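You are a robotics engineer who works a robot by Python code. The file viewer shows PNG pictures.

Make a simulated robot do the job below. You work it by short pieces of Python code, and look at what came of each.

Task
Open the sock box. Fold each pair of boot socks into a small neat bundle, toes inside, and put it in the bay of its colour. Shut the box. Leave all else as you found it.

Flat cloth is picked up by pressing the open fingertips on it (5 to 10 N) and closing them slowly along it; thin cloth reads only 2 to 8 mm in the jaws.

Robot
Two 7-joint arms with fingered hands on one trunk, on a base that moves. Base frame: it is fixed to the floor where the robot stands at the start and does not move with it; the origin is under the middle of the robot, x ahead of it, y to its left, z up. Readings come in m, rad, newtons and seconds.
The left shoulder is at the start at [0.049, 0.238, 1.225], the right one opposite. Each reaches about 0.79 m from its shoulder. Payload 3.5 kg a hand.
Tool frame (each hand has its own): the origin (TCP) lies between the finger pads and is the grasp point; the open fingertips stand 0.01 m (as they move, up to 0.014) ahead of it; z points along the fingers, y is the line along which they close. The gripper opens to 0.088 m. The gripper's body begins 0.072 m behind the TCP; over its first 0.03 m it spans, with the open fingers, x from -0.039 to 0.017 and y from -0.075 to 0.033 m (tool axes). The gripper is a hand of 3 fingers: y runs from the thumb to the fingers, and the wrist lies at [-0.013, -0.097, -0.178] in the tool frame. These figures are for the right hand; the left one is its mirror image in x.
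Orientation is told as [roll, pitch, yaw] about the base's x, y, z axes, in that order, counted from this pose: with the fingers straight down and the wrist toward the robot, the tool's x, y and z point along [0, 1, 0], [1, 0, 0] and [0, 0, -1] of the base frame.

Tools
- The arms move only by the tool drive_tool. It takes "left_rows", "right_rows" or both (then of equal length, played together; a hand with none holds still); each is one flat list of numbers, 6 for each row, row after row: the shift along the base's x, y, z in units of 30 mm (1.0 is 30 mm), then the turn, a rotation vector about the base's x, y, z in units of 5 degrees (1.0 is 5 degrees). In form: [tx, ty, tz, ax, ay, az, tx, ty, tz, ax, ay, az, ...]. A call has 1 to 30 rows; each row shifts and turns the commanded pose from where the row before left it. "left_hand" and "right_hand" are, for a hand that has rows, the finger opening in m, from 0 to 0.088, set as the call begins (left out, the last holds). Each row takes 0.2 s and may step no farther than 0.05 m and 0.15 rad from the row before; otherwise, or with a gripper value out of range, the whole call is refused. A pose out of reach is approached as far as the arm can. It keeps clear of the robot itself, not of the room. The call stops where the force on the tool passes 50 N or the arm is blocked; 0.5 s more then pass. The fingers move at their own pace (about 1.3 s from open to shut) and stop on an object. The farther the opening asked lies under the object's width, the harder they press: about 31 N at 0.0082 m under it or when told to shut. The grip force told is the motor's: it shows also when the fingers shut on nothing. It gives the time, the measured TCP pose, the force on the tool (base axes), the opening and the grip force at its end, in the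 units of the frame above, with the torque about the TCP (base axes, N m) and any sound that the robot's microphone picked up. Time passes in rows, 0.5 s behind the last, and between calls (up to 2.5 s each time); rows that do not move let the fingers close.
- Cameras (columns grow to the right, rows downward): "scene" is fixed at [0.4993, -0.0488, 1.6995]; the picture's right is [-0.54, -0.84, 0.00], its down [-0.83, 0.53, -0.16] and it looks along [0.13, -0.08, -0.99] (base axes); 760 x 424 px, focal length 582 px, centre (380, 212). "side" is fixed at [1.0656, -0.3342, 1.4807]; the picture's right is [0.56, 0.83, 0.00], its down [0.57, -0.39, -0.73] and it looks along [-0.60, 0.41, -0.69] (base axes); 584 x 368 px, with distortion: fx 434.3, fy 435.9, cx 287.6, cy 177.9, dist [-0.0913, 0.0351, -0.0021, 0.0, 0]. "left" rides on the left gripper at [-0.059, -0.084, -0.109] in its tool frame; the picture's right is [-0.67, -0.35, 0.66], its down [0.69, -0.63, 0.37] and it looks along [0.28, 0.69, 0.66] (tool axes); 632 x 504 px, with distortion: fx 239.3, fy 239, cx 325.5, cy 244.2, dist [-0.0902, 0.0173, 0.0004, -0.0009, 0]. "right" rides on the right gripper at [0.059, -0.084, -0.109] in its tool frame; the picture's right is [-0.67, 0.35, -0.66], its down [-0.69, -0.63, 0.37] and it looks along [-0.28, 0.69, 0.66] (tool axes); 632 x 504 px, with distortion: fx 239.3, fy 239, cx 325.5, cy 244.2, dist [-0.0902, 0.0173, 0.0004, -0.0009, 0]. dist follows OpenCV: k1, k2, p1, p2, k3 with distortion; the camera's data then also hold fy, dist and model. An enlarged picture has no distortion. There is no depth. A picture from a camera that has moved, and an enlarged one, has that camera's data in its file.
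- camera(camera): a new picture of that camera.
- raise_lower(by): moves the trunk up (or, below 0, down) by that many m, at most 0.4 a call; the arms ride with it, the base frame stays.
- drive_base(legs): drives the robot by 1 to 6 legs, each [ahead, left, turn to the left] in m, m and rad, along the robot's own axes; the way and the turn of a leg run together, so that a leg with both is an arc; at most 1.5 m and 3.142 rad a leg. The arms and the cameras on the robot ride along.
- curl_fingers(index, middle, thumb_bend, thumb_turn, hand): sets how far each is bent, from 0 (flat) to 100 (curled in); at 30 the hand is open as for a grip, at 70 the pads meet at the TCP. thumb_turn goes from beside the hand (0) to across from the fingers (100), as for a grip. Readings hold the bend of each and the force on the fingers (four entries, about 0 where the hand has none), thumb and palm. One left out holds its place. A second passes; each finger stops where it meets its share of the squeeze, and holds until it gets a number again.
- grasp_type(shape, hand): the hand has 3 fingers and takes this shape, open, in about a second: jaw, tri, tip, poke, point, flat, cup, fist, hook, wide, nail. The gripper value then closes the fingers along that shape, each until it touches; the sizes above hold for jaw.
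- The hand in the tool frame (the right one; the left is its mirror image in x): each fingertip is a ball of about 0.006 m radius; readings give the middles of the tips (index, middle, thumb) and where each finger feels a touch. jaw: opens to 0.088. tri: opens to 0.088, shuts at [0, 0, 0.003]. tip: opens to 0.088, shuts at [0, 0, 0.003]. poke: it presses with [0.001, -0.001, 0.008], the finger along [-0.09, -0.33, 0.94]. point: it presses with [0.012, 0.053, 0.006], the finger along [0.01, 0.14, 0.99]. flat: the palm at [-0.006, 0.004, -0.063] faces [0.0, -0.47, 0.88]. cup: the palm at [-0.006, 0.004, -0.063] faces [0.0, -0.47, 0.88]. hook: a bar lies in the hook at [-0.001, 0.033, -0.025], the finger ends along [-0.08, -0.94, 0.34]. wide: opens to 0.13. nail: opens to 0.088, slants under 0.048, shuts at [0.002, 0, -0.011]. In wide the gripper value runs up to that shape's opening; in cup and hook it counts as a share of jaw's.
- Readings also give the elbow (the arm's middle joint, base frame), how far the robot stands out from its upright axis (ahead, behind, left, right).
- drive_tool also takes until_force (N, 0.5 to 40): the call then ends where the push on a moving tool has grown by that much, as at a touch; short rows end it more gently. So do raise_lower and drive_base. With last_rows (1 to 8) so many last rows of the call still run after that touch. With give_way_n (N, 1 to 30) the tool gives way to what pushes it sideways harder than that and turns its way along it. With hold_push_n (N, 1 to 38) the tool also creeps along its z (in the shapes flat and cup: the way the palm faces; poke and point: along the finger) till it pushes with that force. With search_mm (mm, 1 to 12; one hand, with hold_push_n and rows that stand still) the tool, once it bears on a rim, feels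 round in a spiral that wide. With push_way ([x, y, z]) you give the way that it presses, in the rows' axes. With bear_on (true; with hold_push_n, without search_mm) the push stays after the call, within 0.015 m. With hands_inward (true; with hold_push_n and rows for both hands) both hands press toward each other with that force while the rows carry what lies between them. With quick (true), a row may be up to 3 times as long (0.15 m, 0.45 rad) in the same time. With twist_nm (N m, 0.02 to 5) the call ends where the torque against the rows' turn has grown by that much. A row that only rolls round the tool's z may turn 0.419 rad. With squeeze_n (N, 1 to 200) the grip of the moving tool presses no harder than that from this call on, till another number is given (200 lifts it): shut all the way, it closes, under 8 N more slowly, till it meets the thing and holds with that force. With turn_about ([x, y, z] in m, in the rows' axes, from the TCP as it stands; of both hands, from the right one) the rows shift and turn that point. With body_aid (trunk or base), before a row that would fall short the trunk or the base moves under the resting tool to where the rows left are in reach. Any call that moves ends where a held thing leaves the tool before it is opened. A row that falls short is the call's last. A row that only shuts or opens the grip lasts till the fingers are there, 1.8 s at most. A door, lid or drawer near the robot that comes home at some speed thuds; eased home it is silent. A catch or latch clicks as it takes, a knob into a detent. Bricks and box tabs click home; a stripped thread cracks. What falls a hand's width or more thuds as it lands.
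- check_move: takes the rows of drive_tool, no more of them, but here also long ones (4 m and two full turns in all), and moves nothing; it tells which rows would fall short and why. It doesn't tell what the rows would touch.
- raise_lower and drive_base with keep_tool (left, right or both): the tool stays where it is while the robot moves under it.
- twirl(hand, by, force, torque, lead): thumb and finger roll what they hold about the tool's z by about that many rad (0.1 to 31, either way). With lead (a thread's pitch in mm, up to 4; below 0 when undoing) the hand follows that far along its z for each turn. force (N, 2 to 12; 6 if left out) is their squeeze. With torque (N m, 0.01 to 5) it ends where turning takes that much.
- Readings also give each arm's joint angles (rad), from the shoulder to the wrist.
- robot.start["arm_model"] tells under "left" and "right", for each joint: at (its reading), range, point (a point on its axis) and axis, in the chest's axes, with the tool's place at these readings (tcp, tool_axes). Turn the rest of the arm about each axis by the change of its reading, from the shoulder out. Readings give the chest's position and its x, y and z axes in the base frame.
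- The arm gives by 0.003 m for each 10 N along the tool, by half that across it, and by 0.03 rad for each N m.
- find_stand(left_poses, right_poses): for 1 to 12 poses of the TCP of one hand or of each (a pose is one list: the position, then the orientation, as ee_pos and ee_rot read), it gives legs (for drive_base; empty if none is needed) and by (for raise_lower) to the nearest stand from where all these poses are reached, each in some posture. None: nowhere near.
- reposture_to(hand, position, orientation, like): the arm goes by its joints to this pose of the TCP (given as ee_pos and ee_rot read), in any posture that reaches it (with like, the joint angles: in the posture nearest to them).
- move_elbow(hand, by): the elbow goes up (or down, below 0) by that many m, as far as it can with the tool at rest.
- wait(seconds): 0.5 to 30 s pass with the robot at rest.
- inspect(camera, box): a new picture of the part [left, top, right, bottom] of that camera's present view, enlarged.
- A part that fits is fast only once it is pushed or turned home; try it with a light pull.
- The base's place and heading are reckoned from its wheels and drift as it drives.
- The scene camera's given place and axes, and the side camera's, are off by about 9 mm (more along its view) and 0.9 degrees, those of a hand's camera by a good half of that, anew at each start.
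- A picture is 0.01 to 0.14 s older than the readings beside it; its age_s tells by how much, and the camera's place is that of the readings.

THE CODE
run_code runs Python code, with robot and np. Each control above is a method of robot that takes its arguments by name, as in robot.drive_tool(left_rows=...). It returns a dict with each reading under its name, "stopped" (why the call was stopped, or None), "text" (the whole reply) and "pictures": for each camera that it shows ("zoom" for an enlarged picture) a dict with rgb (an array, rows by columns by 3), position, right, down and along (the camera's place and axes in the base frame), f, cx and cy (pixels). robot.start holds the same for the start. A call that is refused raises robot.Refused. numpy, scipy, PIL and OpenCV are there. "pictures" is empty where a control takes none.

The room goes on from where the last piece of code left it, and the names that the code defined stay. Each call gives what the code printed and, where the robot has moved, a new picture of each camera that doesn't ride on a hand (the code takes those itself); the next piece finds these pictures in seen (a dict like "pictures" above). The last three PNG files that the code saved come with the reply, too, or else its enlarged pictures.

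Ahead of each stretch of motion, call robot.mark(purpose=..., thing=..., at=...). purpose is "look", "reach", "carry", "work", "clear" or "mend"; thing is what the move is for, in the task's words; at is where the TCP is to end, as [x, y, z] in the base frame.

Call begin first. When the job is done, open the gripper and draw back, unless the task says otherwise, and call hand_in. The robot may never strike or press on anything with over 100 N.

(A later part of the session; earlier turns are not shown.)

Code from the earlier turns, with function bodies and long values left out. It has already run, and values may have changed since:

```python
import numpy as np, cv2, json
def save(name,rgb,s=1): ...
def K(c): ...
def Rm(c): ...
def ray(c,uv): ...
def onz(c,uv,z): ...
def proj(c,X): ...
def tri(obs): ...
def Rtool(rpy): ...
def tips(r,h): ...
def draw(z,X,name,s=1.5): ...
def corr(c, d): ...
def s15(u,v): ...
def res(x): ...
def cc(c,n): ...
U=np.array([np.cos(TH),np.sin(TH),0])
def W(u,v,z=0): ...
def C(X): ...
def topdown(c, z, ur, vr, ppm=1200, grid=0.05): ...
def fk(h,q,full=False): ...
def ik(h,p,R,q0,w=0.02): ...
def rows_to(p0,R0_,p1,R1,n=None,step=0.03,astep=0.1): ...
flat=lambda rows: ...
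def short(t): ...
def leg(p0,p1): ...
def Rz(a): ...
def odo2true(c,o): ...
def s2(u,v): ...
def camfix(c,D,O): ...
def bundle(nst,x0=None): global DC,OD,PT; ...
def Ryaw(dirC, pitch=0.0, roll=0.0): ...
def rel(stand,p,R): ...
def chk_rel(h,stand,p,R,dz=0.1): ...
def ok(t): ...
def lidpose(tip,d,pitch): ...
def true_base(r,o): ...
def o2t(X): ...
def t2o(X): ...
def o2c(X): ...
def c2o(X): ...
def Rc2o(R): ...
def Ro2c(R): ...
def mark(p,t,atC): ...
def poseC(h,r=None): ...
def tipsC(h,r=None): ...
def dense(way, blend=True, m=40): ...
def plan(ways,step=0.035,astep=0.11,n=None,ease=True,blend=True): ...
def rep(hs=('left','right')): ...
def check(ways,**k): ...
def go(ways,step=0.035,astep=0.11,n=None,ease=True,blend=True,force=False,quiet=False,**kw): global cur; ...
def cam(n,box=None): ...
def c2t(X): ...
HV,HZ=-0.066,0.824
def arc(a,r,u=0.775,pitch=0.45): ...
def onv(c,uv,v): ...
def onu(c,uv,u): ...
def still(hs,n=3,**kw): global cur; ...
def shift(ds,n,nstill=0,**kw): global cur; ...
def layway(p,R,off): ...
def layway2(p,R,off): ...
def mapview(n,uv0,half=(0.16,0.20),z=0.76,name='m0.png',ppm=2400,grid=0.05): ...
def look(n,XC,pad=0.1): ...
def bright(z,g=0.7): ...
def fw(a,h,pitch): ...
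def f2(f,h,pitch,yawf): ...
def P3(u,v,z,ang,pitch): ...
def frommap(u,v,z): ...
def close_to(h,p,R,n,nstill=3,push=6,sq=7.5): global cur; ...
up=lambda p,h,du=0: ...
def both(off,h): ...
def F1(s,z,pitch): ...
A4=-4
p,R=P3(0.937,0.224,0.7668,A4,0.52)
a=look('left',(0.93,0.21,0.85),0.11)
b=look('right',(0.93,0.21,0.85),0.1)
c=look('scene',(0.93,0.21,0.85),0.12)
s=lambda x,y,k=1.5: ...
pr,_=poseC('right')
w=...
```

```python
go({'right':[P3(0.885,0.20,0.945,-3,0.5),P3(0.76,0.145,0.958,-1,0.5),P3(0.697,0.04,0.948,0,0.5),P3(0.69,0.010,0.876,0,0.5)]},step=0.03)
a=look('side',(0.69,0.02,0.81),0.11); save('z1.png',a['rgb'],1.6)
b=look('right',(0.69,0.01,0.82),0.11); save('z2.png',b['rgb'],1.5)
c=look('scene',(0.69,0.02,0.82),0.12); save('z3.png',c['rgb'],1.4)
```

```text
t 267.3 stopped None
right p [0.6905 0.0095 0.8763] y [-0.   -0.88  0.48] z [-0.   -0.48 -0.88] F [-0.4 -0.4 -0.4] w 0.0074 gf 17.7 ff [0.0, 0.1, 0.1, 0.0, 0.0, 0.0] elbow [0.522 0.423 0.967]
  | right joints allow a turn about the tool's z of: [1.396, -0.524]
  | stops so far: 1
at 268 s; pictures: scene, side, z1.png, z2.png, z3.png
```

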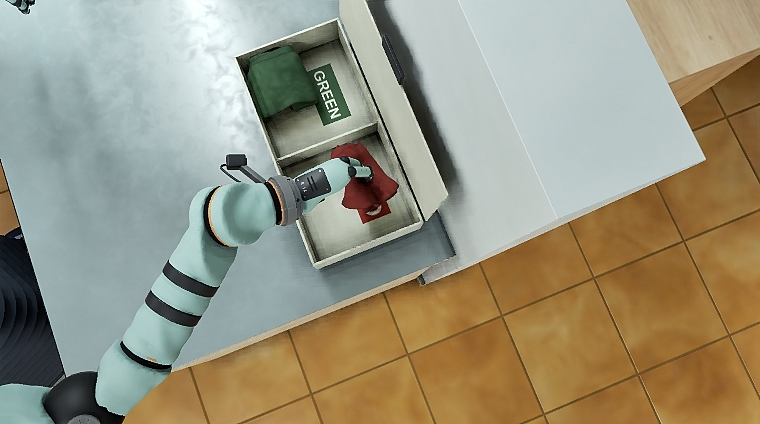

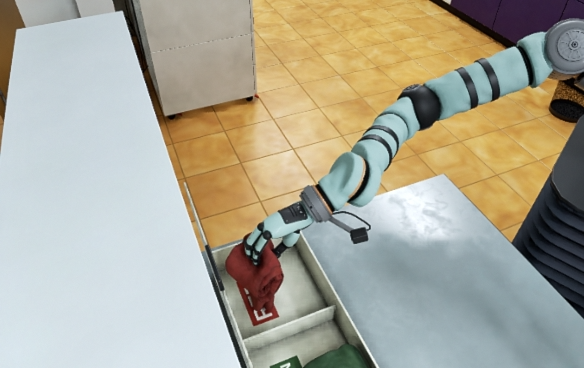

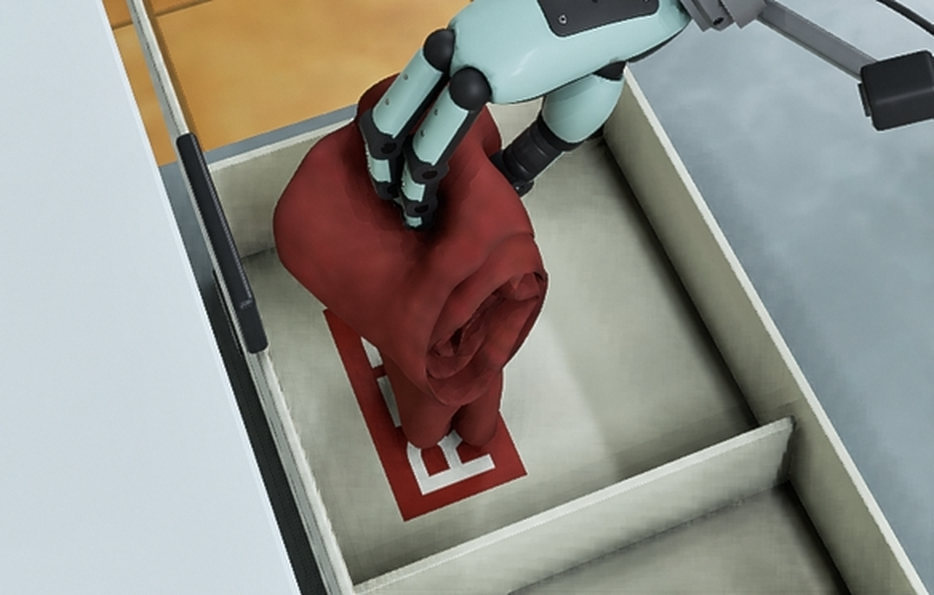

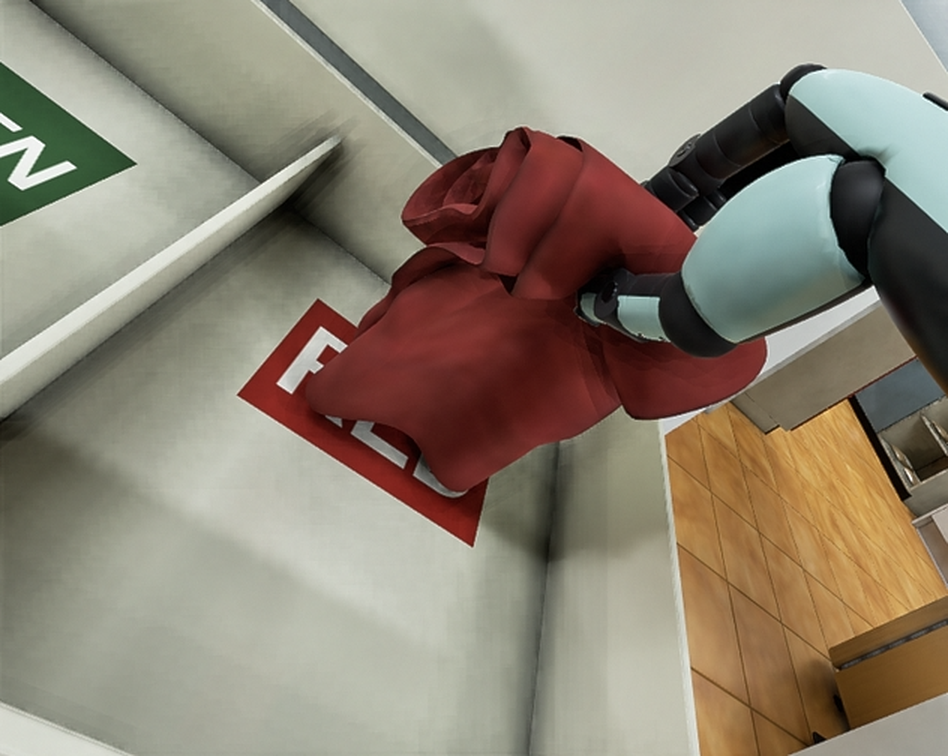

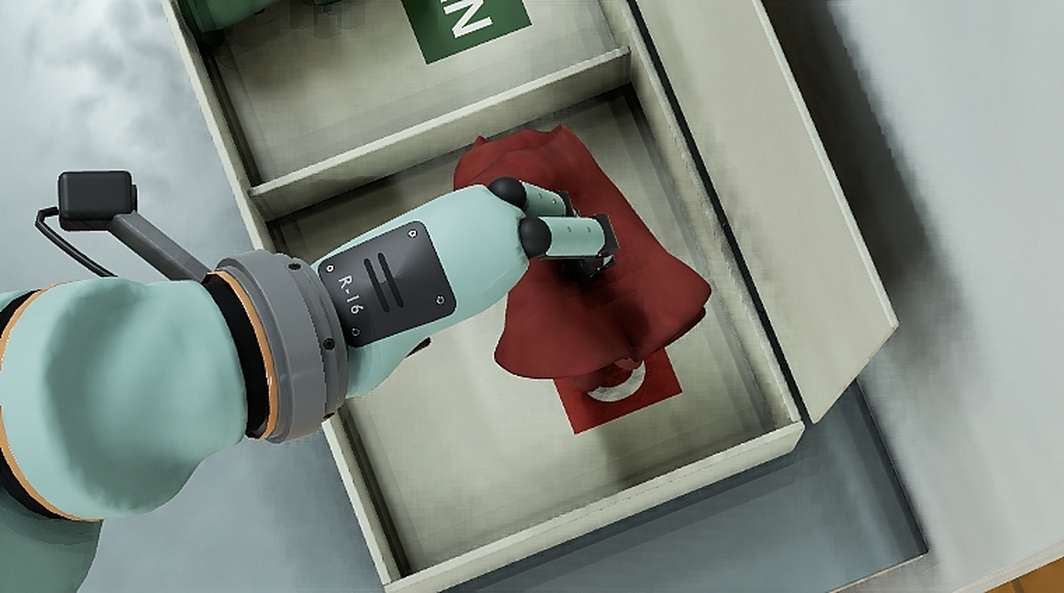

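```python
go({'right':[P3(0.69,0.015,0.860,0,0.49),P3(0.69,0.044,0.846,0,0.45),P3(0.69,0.06,0.825,0,0.40),P3(0.69,0.054,0.806,0,0.36)]},step=0.012)
a=look('side',(0.69,0.03,0.79),0.11); save('z1.png',a['rgb'],1.6)
c=look('scene',(0.69,0.03,0.79),0.12); save('z3.png',c['rgb'],1.4)
```

```text
t 269.9 stopped None
right p [0.6912 0.0521 0.8065] y [-0.   -0.93  0.36] z [-0.   -0.36 -0.93] F [-0.4 -0.2 -0.6] w 0.0072 gf 17.8 ff [0.1, 0.1, 0.0, 0.0, 0.0, 0.0] elbow [0.51  0.447 0.938]
  | right joints allow a turn about the tool's z of: [1.396, -0.524]
  | stops so far: 1
at 271 s; pictures: scene, side, z1.png, z3.png
```

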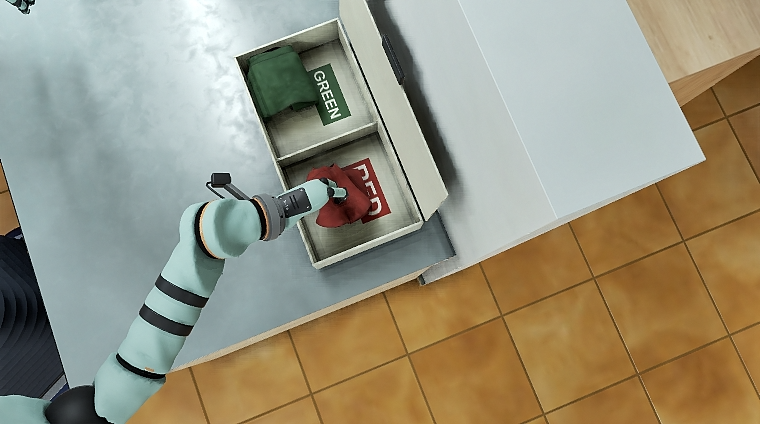

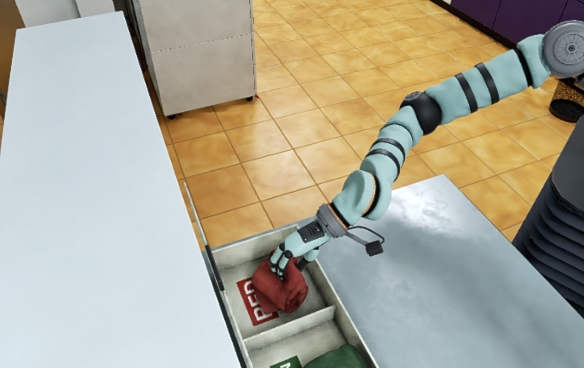

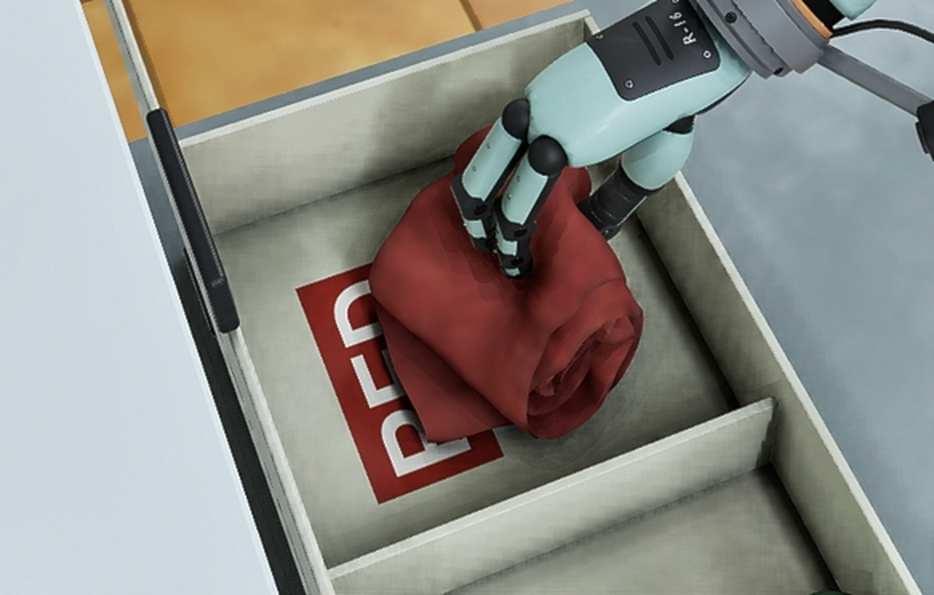

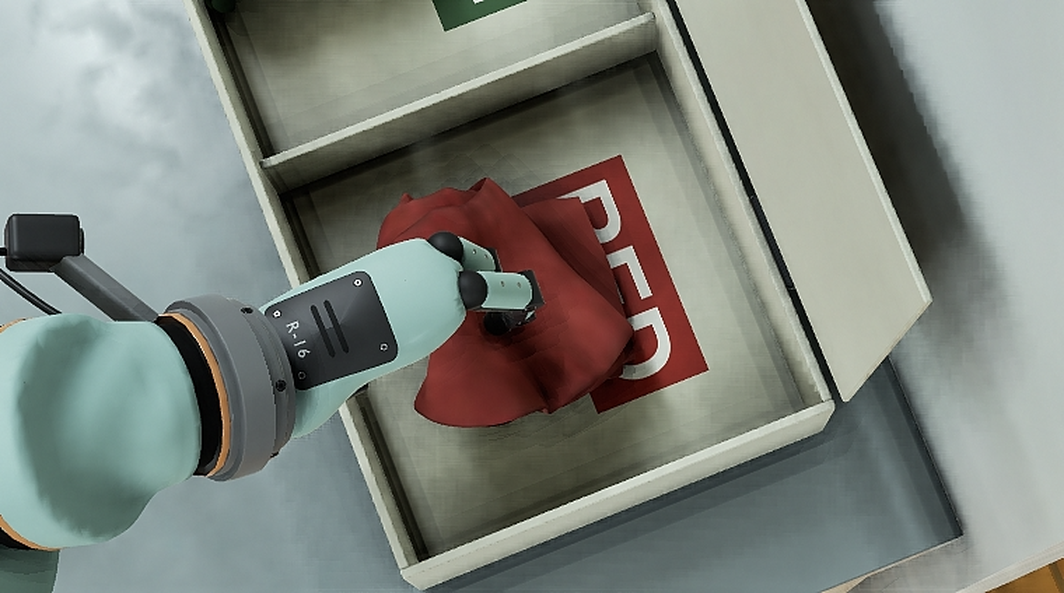

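```python
go({'right':[P3(0.69,0.035,0.794,0,0.33),P3(0.69,0.012,0.784,0,0.29)]},step=0.01,until_force=5)
mark('clear','red sock bundle',(0.69,0.035,0.87))
pr,_=poseC('right')
go({'right':[P3(0.69,pr[1]+0.02,pr[2]+0.003,0,0.22)]},n=5,right_hand=0.072)
print(tipsC('right'))
a=look('side',(0.69,0.02,0.79),0.11); save('z1.png',a['rgb'],1.6)
c=look('scene',(0.69,0.02,0.79),0.12); save('z3.png',c['rgb'],1.4)
```

```text
t 273.6 stopped stopped in row 6 (right hand): the force on the tool changed by as much as was asked; the commanded pose now lies on the row's line, as far along as the tool got
right p [0.6886 0.017  0.786 ] y [ 0.   -0.96  0.29] z [-0.   -0.29 -0.96] F [0.9 0.1 4. ] w 0.0036 gf 17.9 ff [0.1, 0.0, 0.1, 0.0, 0.0, 0.0] elbow [0.552 0.422 0.956]
  | right joints allow a turn about the tool's z of: [0.873, -0.349]
  | stops so far: 1
  | stopped in row 6 (right hand): the force on the tool changed by as much as was asked; the commanded pose now lies on the row's line, as far along as the tool got
t 275.0 stopped None
right p [0.6896 0.0366 0.7873] y [ 0.   -0.97  0.22] z [-0.   -0.22 -0.97] F [-0.3 -0.3  0.6] w 0.0723 gf 0.1 ff [0.1, 0.1, 0.0, 0.0, 0.0, 0.0] elbow [0.537 0.428 0.953]
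  | right joints allow a turn about the tool's z of: [1.047, -1.047]
  | stops so far: 1
[[ 0.695  -0.0048  0.7937]
 [ 0.6804 -0.0049  0.794 ]
 [ 0.6899  0.0778  0.7762]]
at 275 s; pictures: scene, side, z1.png, z3.png
```

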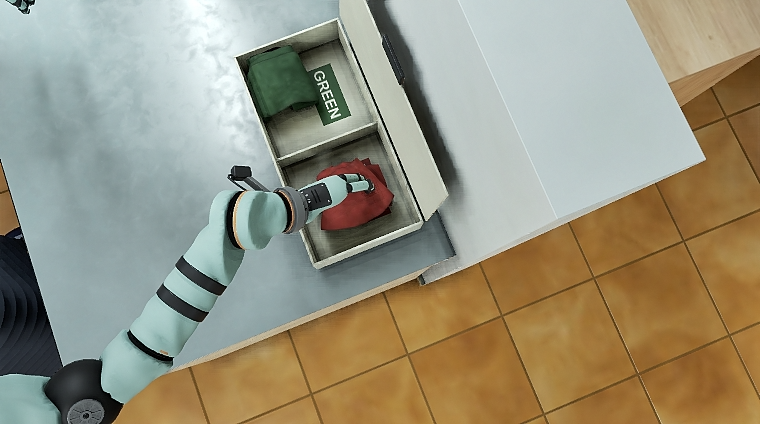

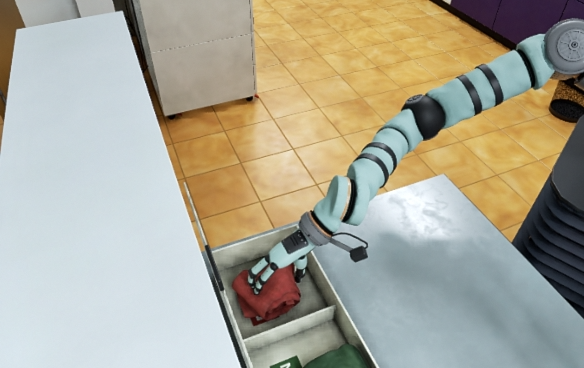

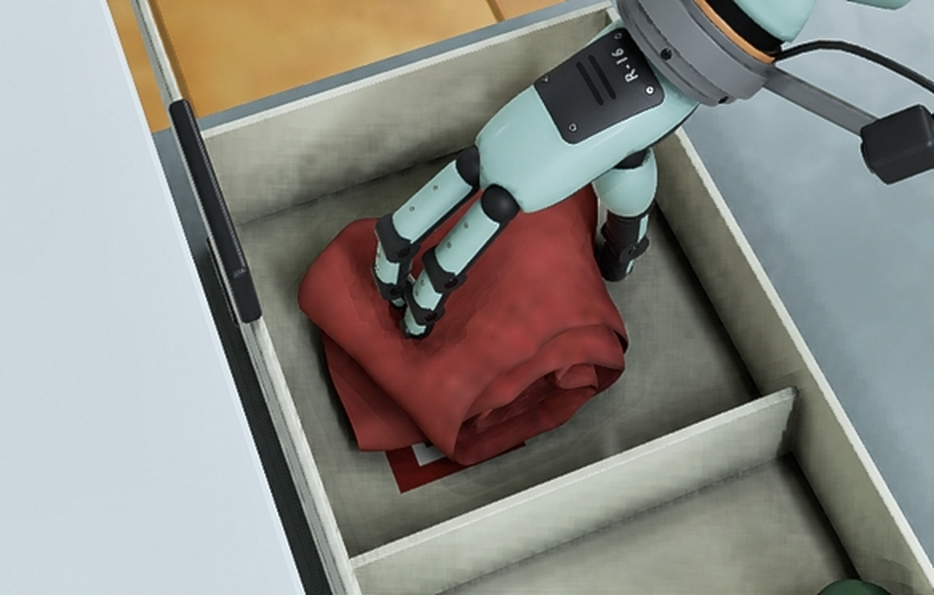

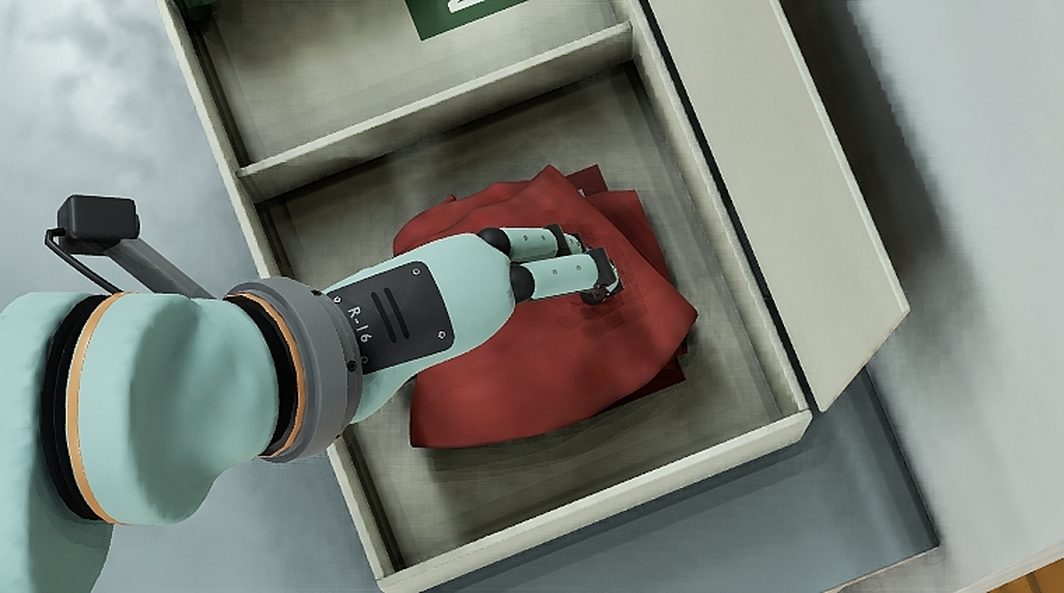

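```python
print(HV,HZ)
w={'right':[P3(0.69,0.042,0.805,0,0.16),P3(0.69,0.046,0.85,0,0.18),P3(0.70,0.05,0.90,3,0.32)]}
go(w,step=0.022)
a=look('side',(0.69,0.02,0.79),0.11); save('z1.png',a['rgb'],1.6)
b=look('right',(0.69,0.02,0.79),0.1); save('z2.png',b['rgb'],1.5)
c=look('scene',(0.69,0.02,0.79),0.12); save('z3.png',c['rgb'],1.4)
```

```text
-0.066 0.824
t 277.1 stopped None
right p [0.7005 0.0504 0.9002] y [ 0.05 -0.95  0.31] z [ 0.02 -0.31 -0.95] F [-0.5  0.7  0.4] w 0.0723 gf 0.0 ff [0.1, 0.0, 0.0, 0.0, 0.1, 0.0] elbow [0.51  0.425 0.98 ]
  | right joints allow a turn about the tool's z of: [1.571, -1.396]
  | stops so far: 1
at 277 s; pictures: scene, side, z1.png, z2.png, z3.png
```

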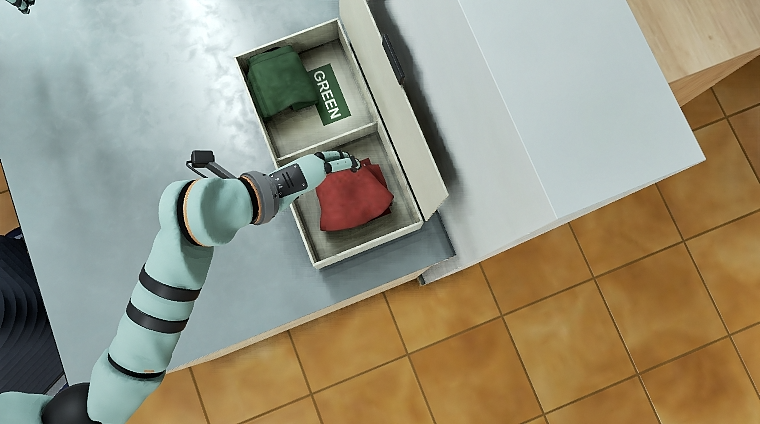

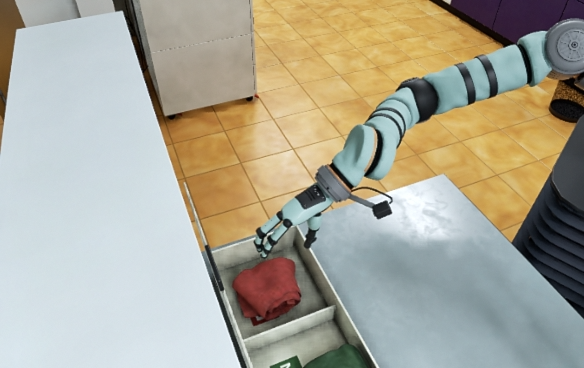

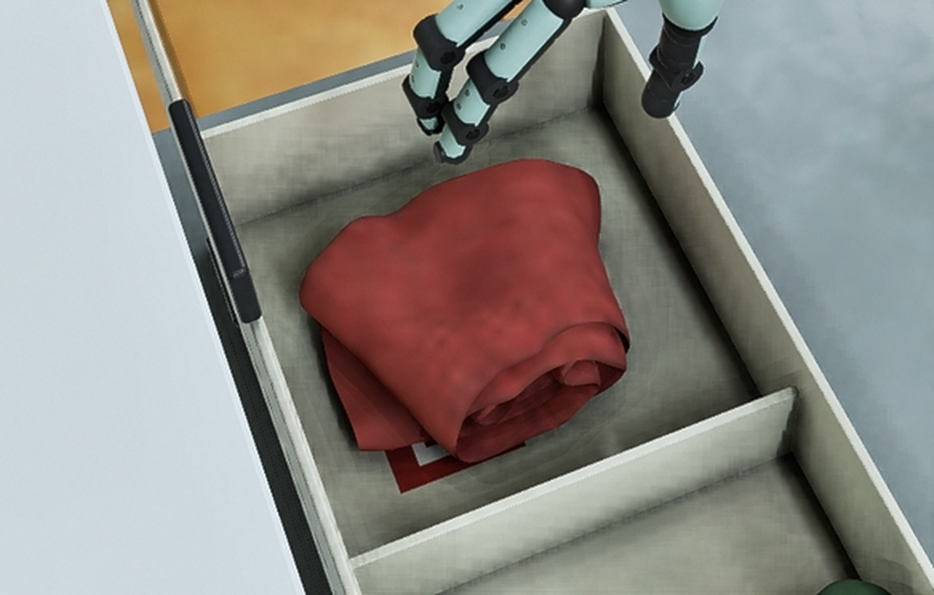

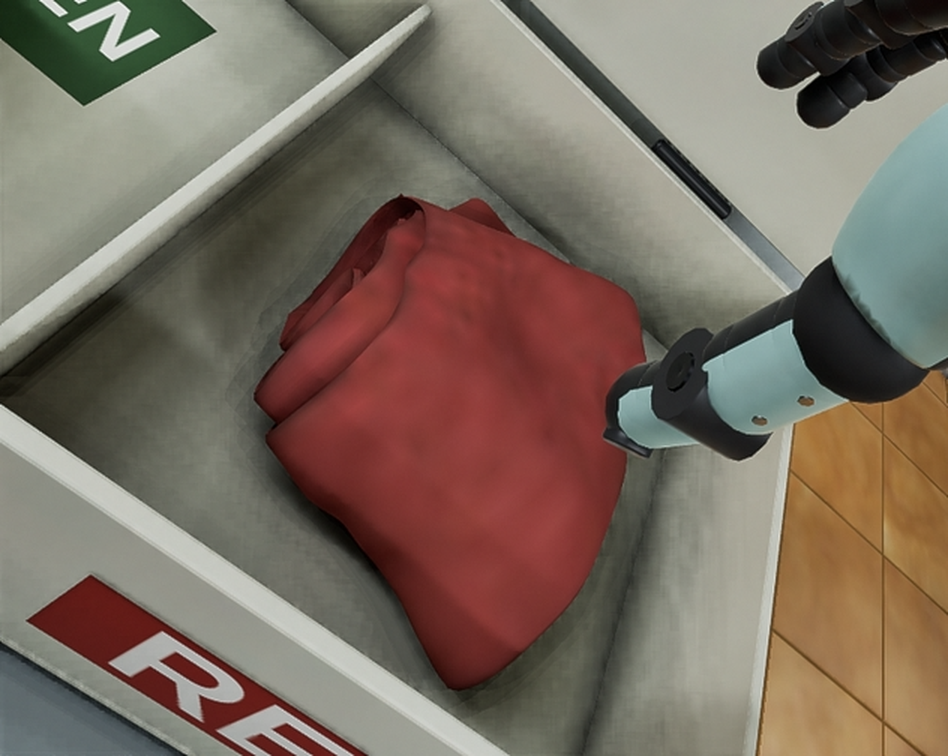

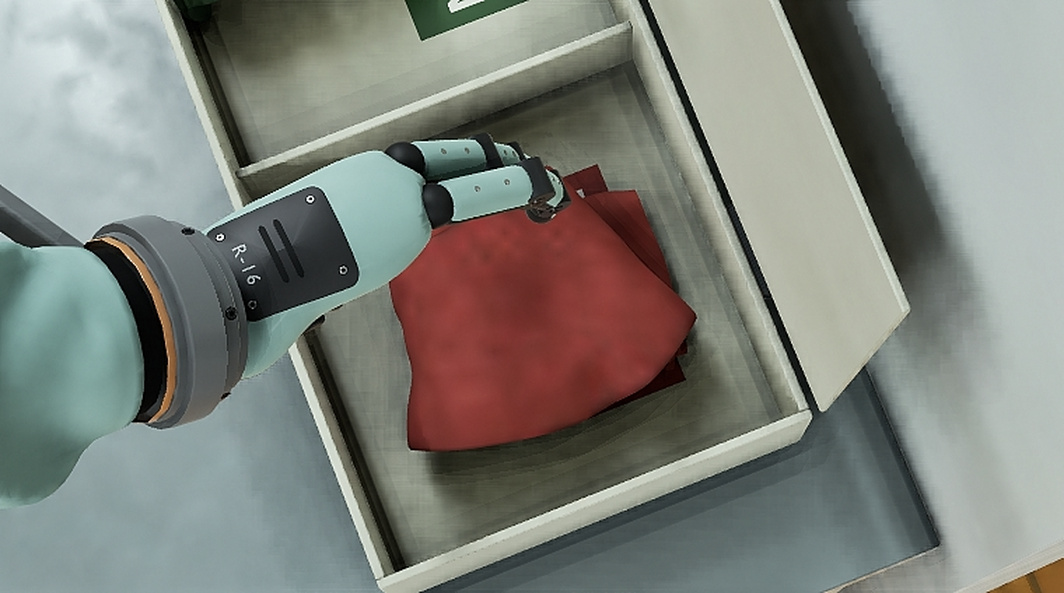

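```python
for pts in ([(c,s(695,317,1.4)),(a,s(303,293,1.6)),(b,s(632,297))],[(c,s(410,447,1.4)),(b,s(450,688))],[(a,s(458,440,1.6)),(b,s(405,197))],[(a,s(628,345,1.6)),(b,s(268,437))],[(c,s(636,191,1.4)),(a,s(359,449,1.6)),(b,s(477,198))]):
    X,e=tri(pts); print(np.round(C(X),4),e)
# -u end top curve: scene silhouette vs side silhouette
sil_side=np.array([(305,275),(330,240),(352,220),(390,213),(420,192),(470,170),(530,159),(575,166),(597,183)])/1.6
for q in [(450,450),(490,445),(530,437),(570,424),(610,407),(650,378),(680,343)]:
    best=None
    for zz in np.arange(0.76,0.84,0.001):
        X=onz(c,s(*q,1.4),zz); p=proj(a,X)[0]
        d=min(np.linalg.norm(sil_side[i]+np.clip((p-sil_side[i])@(sil_side[i+1]-sil_side[i])/np.sum((sil_side[i+1]-sil_side[i])**2),0,1)*(sil_side[i+1]-sil_side[i])-p) for i in range(len(sil_side)-1))
        if best is None or d<best[0]: best=(d,np.round(C(X),3))
    print(q,best)
t1=look('right',(0.78,-0.077,1.015),0.06); save('z1.png',t1['rgb'],1.5)
t2=look('scene',(0.78,-0.077,1.015),0.06); save('z2.png',t2['rgb'],1.4)
t3=look('side',(0.78,-0.077,1.015),0.06); save('z3.png',t3['rgb'],1.6)
```

```text
[ 0.6586 -0.038   0.786 ] [array([0.1, 2.1]), array([-1.4, -5.2]), array([-6.6, -3.8])]
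[0.6552 0.0881 0.7744] [array([ 0.5, -0.8]), array([0. , 1.9])]
[ 0.7407 -0.0052  0.7842] [array([-1.4, -1.8]), array([-3. , -0.5])]
[0.7267 0.0695 0.7783] [array([-0.6, -0.6]), array([-1.6, -0. ])]
[ 0.7212 -0.0378  0.7708] [array([ 0.7, -0.7]), array([-1.9, -4.1]), array([-5.1, -0.4])]
(450, 450) (np.float64(0.42496451696366966), array([0.645, 0.074, 0.789]))
(490, 445) (np.float64(0.19642999001912154), array([0.641, 0.058, 0.792]))
(530, 437) (np.float64(0.29678671948939706), array([0.638, 0.042, 0.792]))
(570, 424) (np.float64(0.011567316400602587), array([0.637, 0.025, 0.789]))
(610, 407) (np.float64(0.18363779562664273), array([0.639, 0.007, 0.784]))
(650, 378) (np.float64(0.043076164049977266), array([ 0.642, -0.012,  0.792]))
(680, 343) (np.float64(0.333050211904362), array([ 0.651, -0.028,  0.79 ]))
at 277 s; pictures: z1.png, z2.png, z3.png
```

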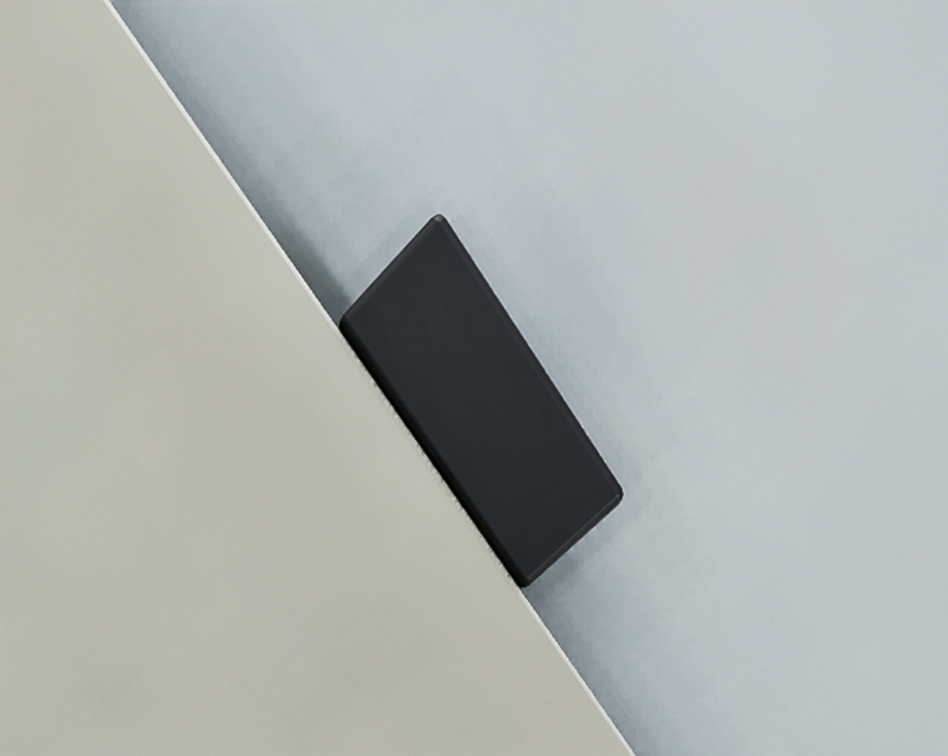

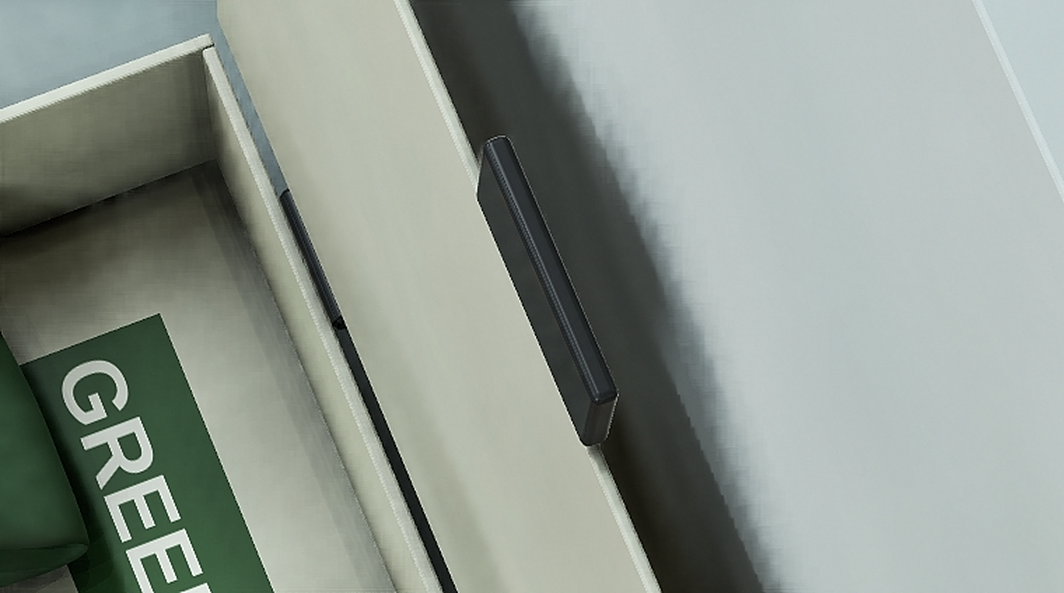

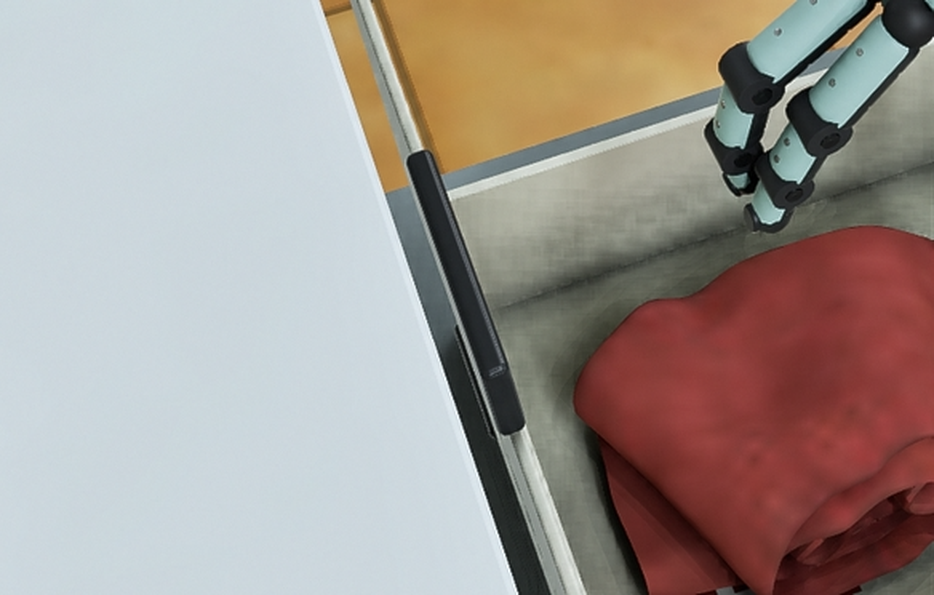

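```python
for pts in ([(t1,s(438,217)),(t2,s(487,143,1.4)),(t3,s(505,368,1.6))],[(t1,s(622,493)),(t2,s(597,400,1.4)),(t3,s(428,152,1.6))],[(t2,s(507,138,1.4)),(t3,s(488,373,1.6))],[(t2,s(617,394,1.4)),(t3,s(407,156,1.6))],[(t1,s(343,322)),(t2,s(477,197,1.4)),(t3,s(523,428,1.6))]):
    X,e=tri(pts); print(np.round(C(X),4),e)
# wall top edge: two planes
def pl(c_,p,q):
    n=np.cross(ray(c_,p),ray(c_,q)); n/=np.linalg.norm(n); return n,n@np.array(c_['position'])
n1,d1=pl(t2,s(972,0,1.4),s(1064,200,1.4)); n2,d2=pl(t3,s(322,0,1.6),s(520,595,1.6))
print('wall',np.round(C(np.linalg.solve(np.array([n1,n2,U]),np.array([d1,d2,0.78]))),4))
def cage(a,rf,rt,ang,pitch,w,u=0.778):
    pass
def tipsof(p,R,w):
    return [p+R@np.array(t) for t in ([0.005,w/2+0.006,0.003],[-0.009,w/2+0.0065,0.003],[0,-w/2-0.0065,0.002])]
for ang in (0,8,14):
  for pit in (0.85,1.0):
    R=P3(0,0,0,ang,pit)[1]
    ft=np.array([0.777,-0.089,1.022]); p=ft-R@np.array([-0.002,0.026,0.003])
    w={'right':[P3(0.74,0.02,0.99,ang,pit*0.8),(p+np.array([0,0.02,0.025]),R),(p+np.array([0,0,0.02]),R),(p,R)]}
    print(ang,pit,np.round(p,3),check(w)[:260])
```

```text
[ 0.8073 -0.0777  1.0295] [array([-5.6, -8. ]), array([2.8, 4.6]), array([-1.3, -3.6])]
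[ 0.7497 -0.0774  1.0293] [array([-4.9, -4.7]), array([1.3, 3.8]), array([-0.6, -3.3])]
[ 0.8085 -0.0814  1.0295] [array([-1. ,  0.2]), array([-0.9,  0.1])]
[ 0.7505 -0.0818  1.0293] [array([ 0.6, -0.1]), array([ 0.5, -0. ])]
[ 0.8073 -0.0761  1.0077] [array([-6.7, -6.6]), array([3.5, 3.2]), array([-0.6, -4.7])]
wall [ 0.78   -0.1022  1.249 ]
0 0.85 [ 0.779 -0.07   1.004] every row is in reach
0 1.0 [ 0.779 -0.072  1.002] every row is in reach
8 0.85 [ 0.776 -0.069  1.004] every row is in reach
8 1.0 [ 0.777 -0.072  1.002] every row is in reach
14 0.85 [ 0.774 -0.07   1.004] every row is in reach
14 1.0 [ 0.775 -0.072  1.002] every row is in reach
at 277 s; pictures: scene, side
```

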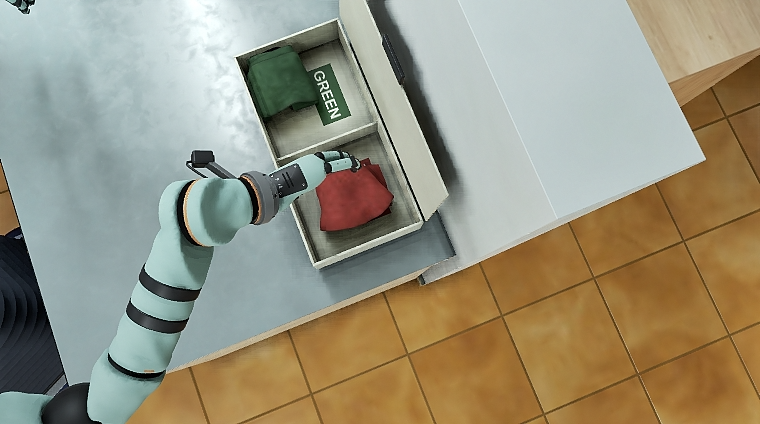

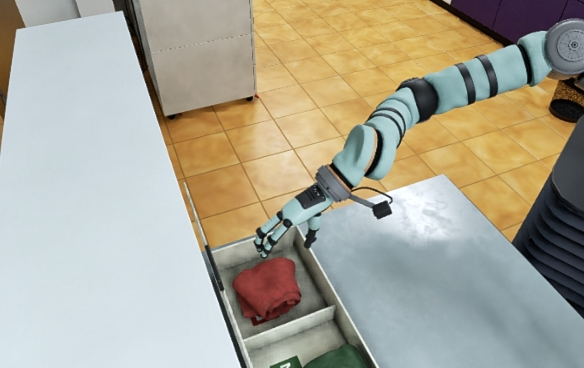

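```python
RLid=P3(0,0,0,3,0.95)[1]
ftl=np.array([-0.002,0.0262,0.003])
def fpose(v,z): return (np.array([0.779,v,z])-RLid@ftl,RLid)
mark('reach','lid of the sock box (its tab)',tuple(fpose(-0.0905,1.022)[0]))
go({'right':[P3(0.745,0.02,0.985,3,0.72),fpose(-0.045,1.052),fpose(-0.078,1.05),fpose(-0.0895,1.044)]},step=0.028,right_hand=0.04)
print(tipsC('right'))
t3=look('side',(0.78,-0.075,1.02),0.06); save('z3.png',t3['rgb'],1.6)
t1=look('right',(0.78,-0.077,1.02),0.05); save('z1.png',t1['rgb'],1.5)
t2=look('left',(0.78,-0.07,1.02),0.07); save('z2.png',t2['rgb'],1.5)
```

```text
t 280.3 stopped None
right p [ 0.7796 -0.0711  1.0241] y [ 0.03 -0.58  0.81] z [ 0.04 -0.81 -0.58] F [ 0.1  0.1 -0.1] w 0.0401 gf 0.0 ff [0.0, 0.1, 0.0, 0.0, 0.0, 0.0] elbow [0.625 0.389 1.022]
  | right joints allow a turn about the tool's z of: [0.524, -0.873]
  | stops so far: 1
[[ 0.7857 -0.0889  1.0429]
 [ 0.7709 -0.0892  1.0429]
 [ 0.7781 -0.0568  1.0011]]
at 280 s; pictures: scene, side, z3.png, z1.png, z2.png
```

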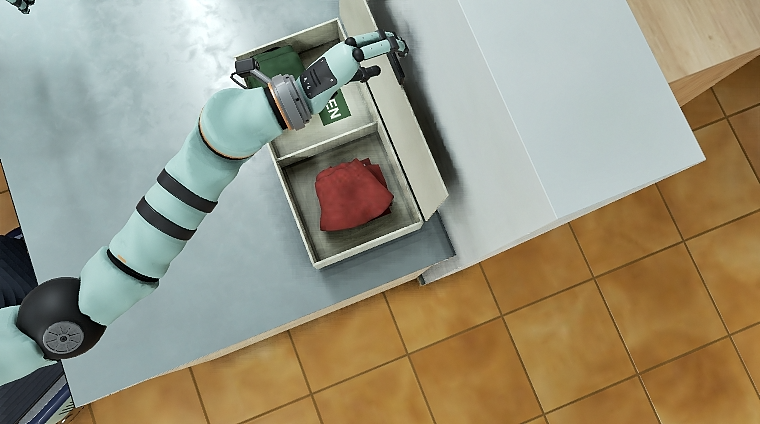

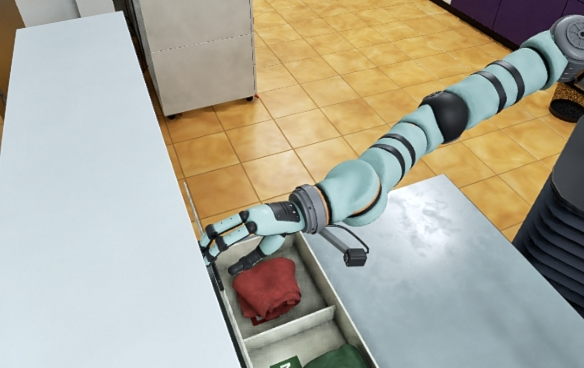

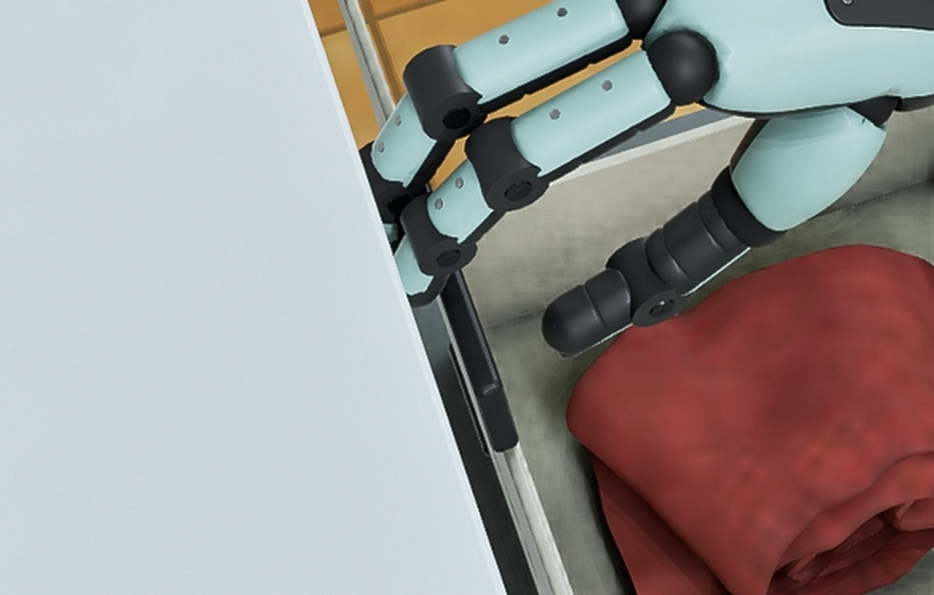

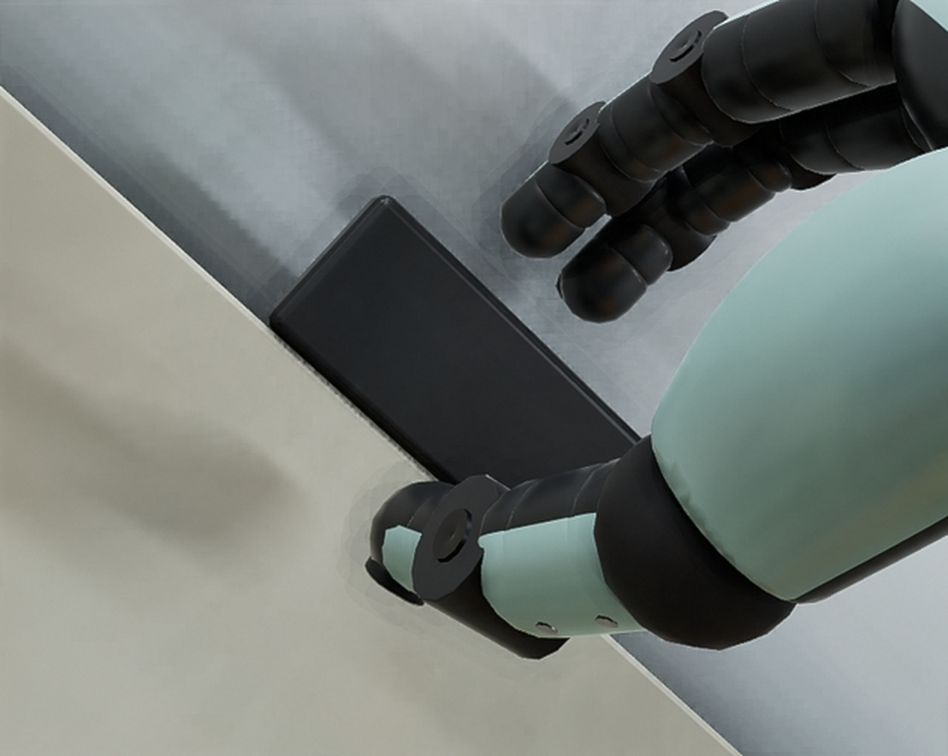

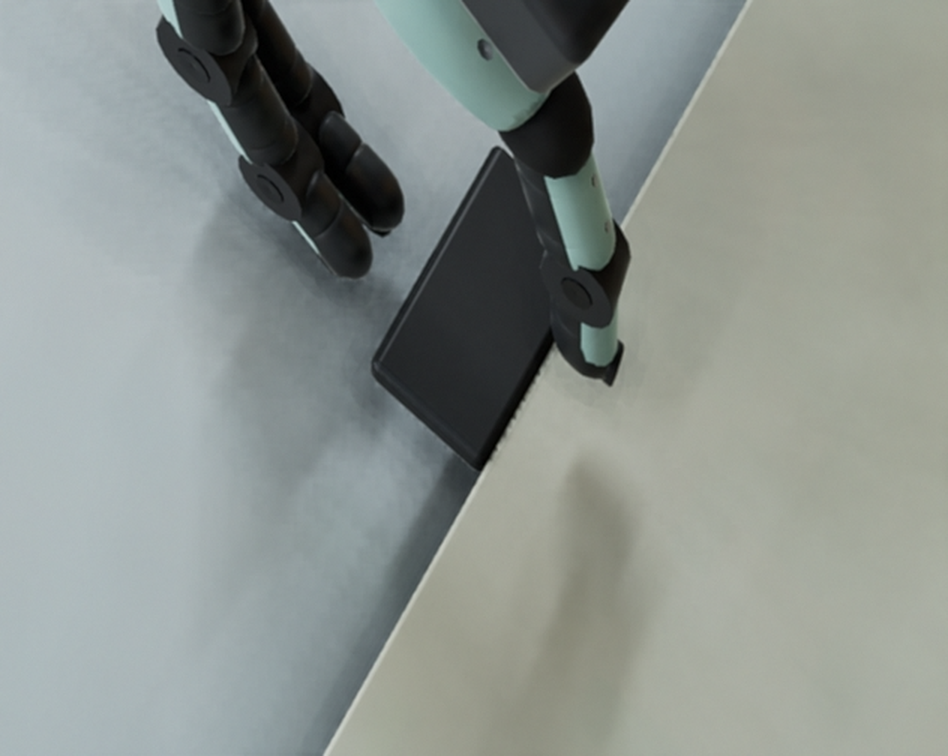

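```python
go({'right':[fpose(-0.0905,1.0235)]},n=3,until_force=3)
print(tipsC('right'))
WL=0.024
def cagep(a,w=WL,p=0.95):
    D=w+0.0125; ar=np.radians(a); dr=D*np.cos(p+ar); rc=min(0.193,0.198-abs(dr)/2)
    c_=np.array([0.779,HV+rc*np.cos(ar),HZ+rc*np.sin(ar)])
    return (c_-RLid@np.array([-0.001,0,0.0025]),RLid)
mark('work','lid of the sock box (shut it)',tuple(cagep(0)[0]))
print(check({'right':[cagep(a) for a in (88,80,70,60,50,40,30,20,10,0,-2)]}))
go({'right':[cagep(a) for a in (88,80,70,60,50,40)]},step=0.02,right_hand=WL,squeeze_n=3)
print(tipsC('right'))
t3=look('side',(0.78,0.07,0.94),0.09); save('z3.png',t3['rgb'],1.6)
t1=look('right',poseC('right')[0],0.06); save('z1.png',t1['rgb'],1.5)
t2=look('left',(0.78,0.06,0.92),0.13); save('z2.png',t2['rgb'],1.5)
```

```text
t 281.7 stopped None
right p [ 0.7811 -0.0749  1.0031] y [ 0.03 -0.58  0.82] z [ 0.04 -0.81 -0.58] F [-0.3 -0.5 -0.1] w 0.0403 gf 0.0 ff [0.3, 0.0, 0.0, 0.0, 0.0, 0.0] elbow [0.634 0.392 1.018]
  | right joints allow a turn about the tool's z of: [0.524, -0.873]
  | stops so far: 1
[[ 0.787  -0.0926  1.022 ]
 [ 0.7722 -0.0929  1.0219]
 [ 0.7798 -0.0606  0.98  ]]
every row is in reach
t 284.6 stopped None
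right p [0.7796 0.0867 0.9517] y [ 0.04 -0.58  0.81] z [ 0.04 -0.81 -0.58] F [-0.4  1.3 -0.2] w 0.0248 gf 0.1 ff [0.0, 0.1, 0.0, 0.0, 0.7, 0.0] elbow [0.534 0.458 0.912]
  | right_touch: [-, -, [-0.0012, -0.0131, 0.0032]]
  | right joints allow a turn about the tool's z of: [2.443, -1.396]
  | stops so far: 1
[[0.7849 0.0741 0.9644]
 [0.7719 0.0733 0.9648]
 [0.7792 0.0952 0.9353]]
at 285 s; pictures: scene, side, z3.png, z1.png, z2.png
```

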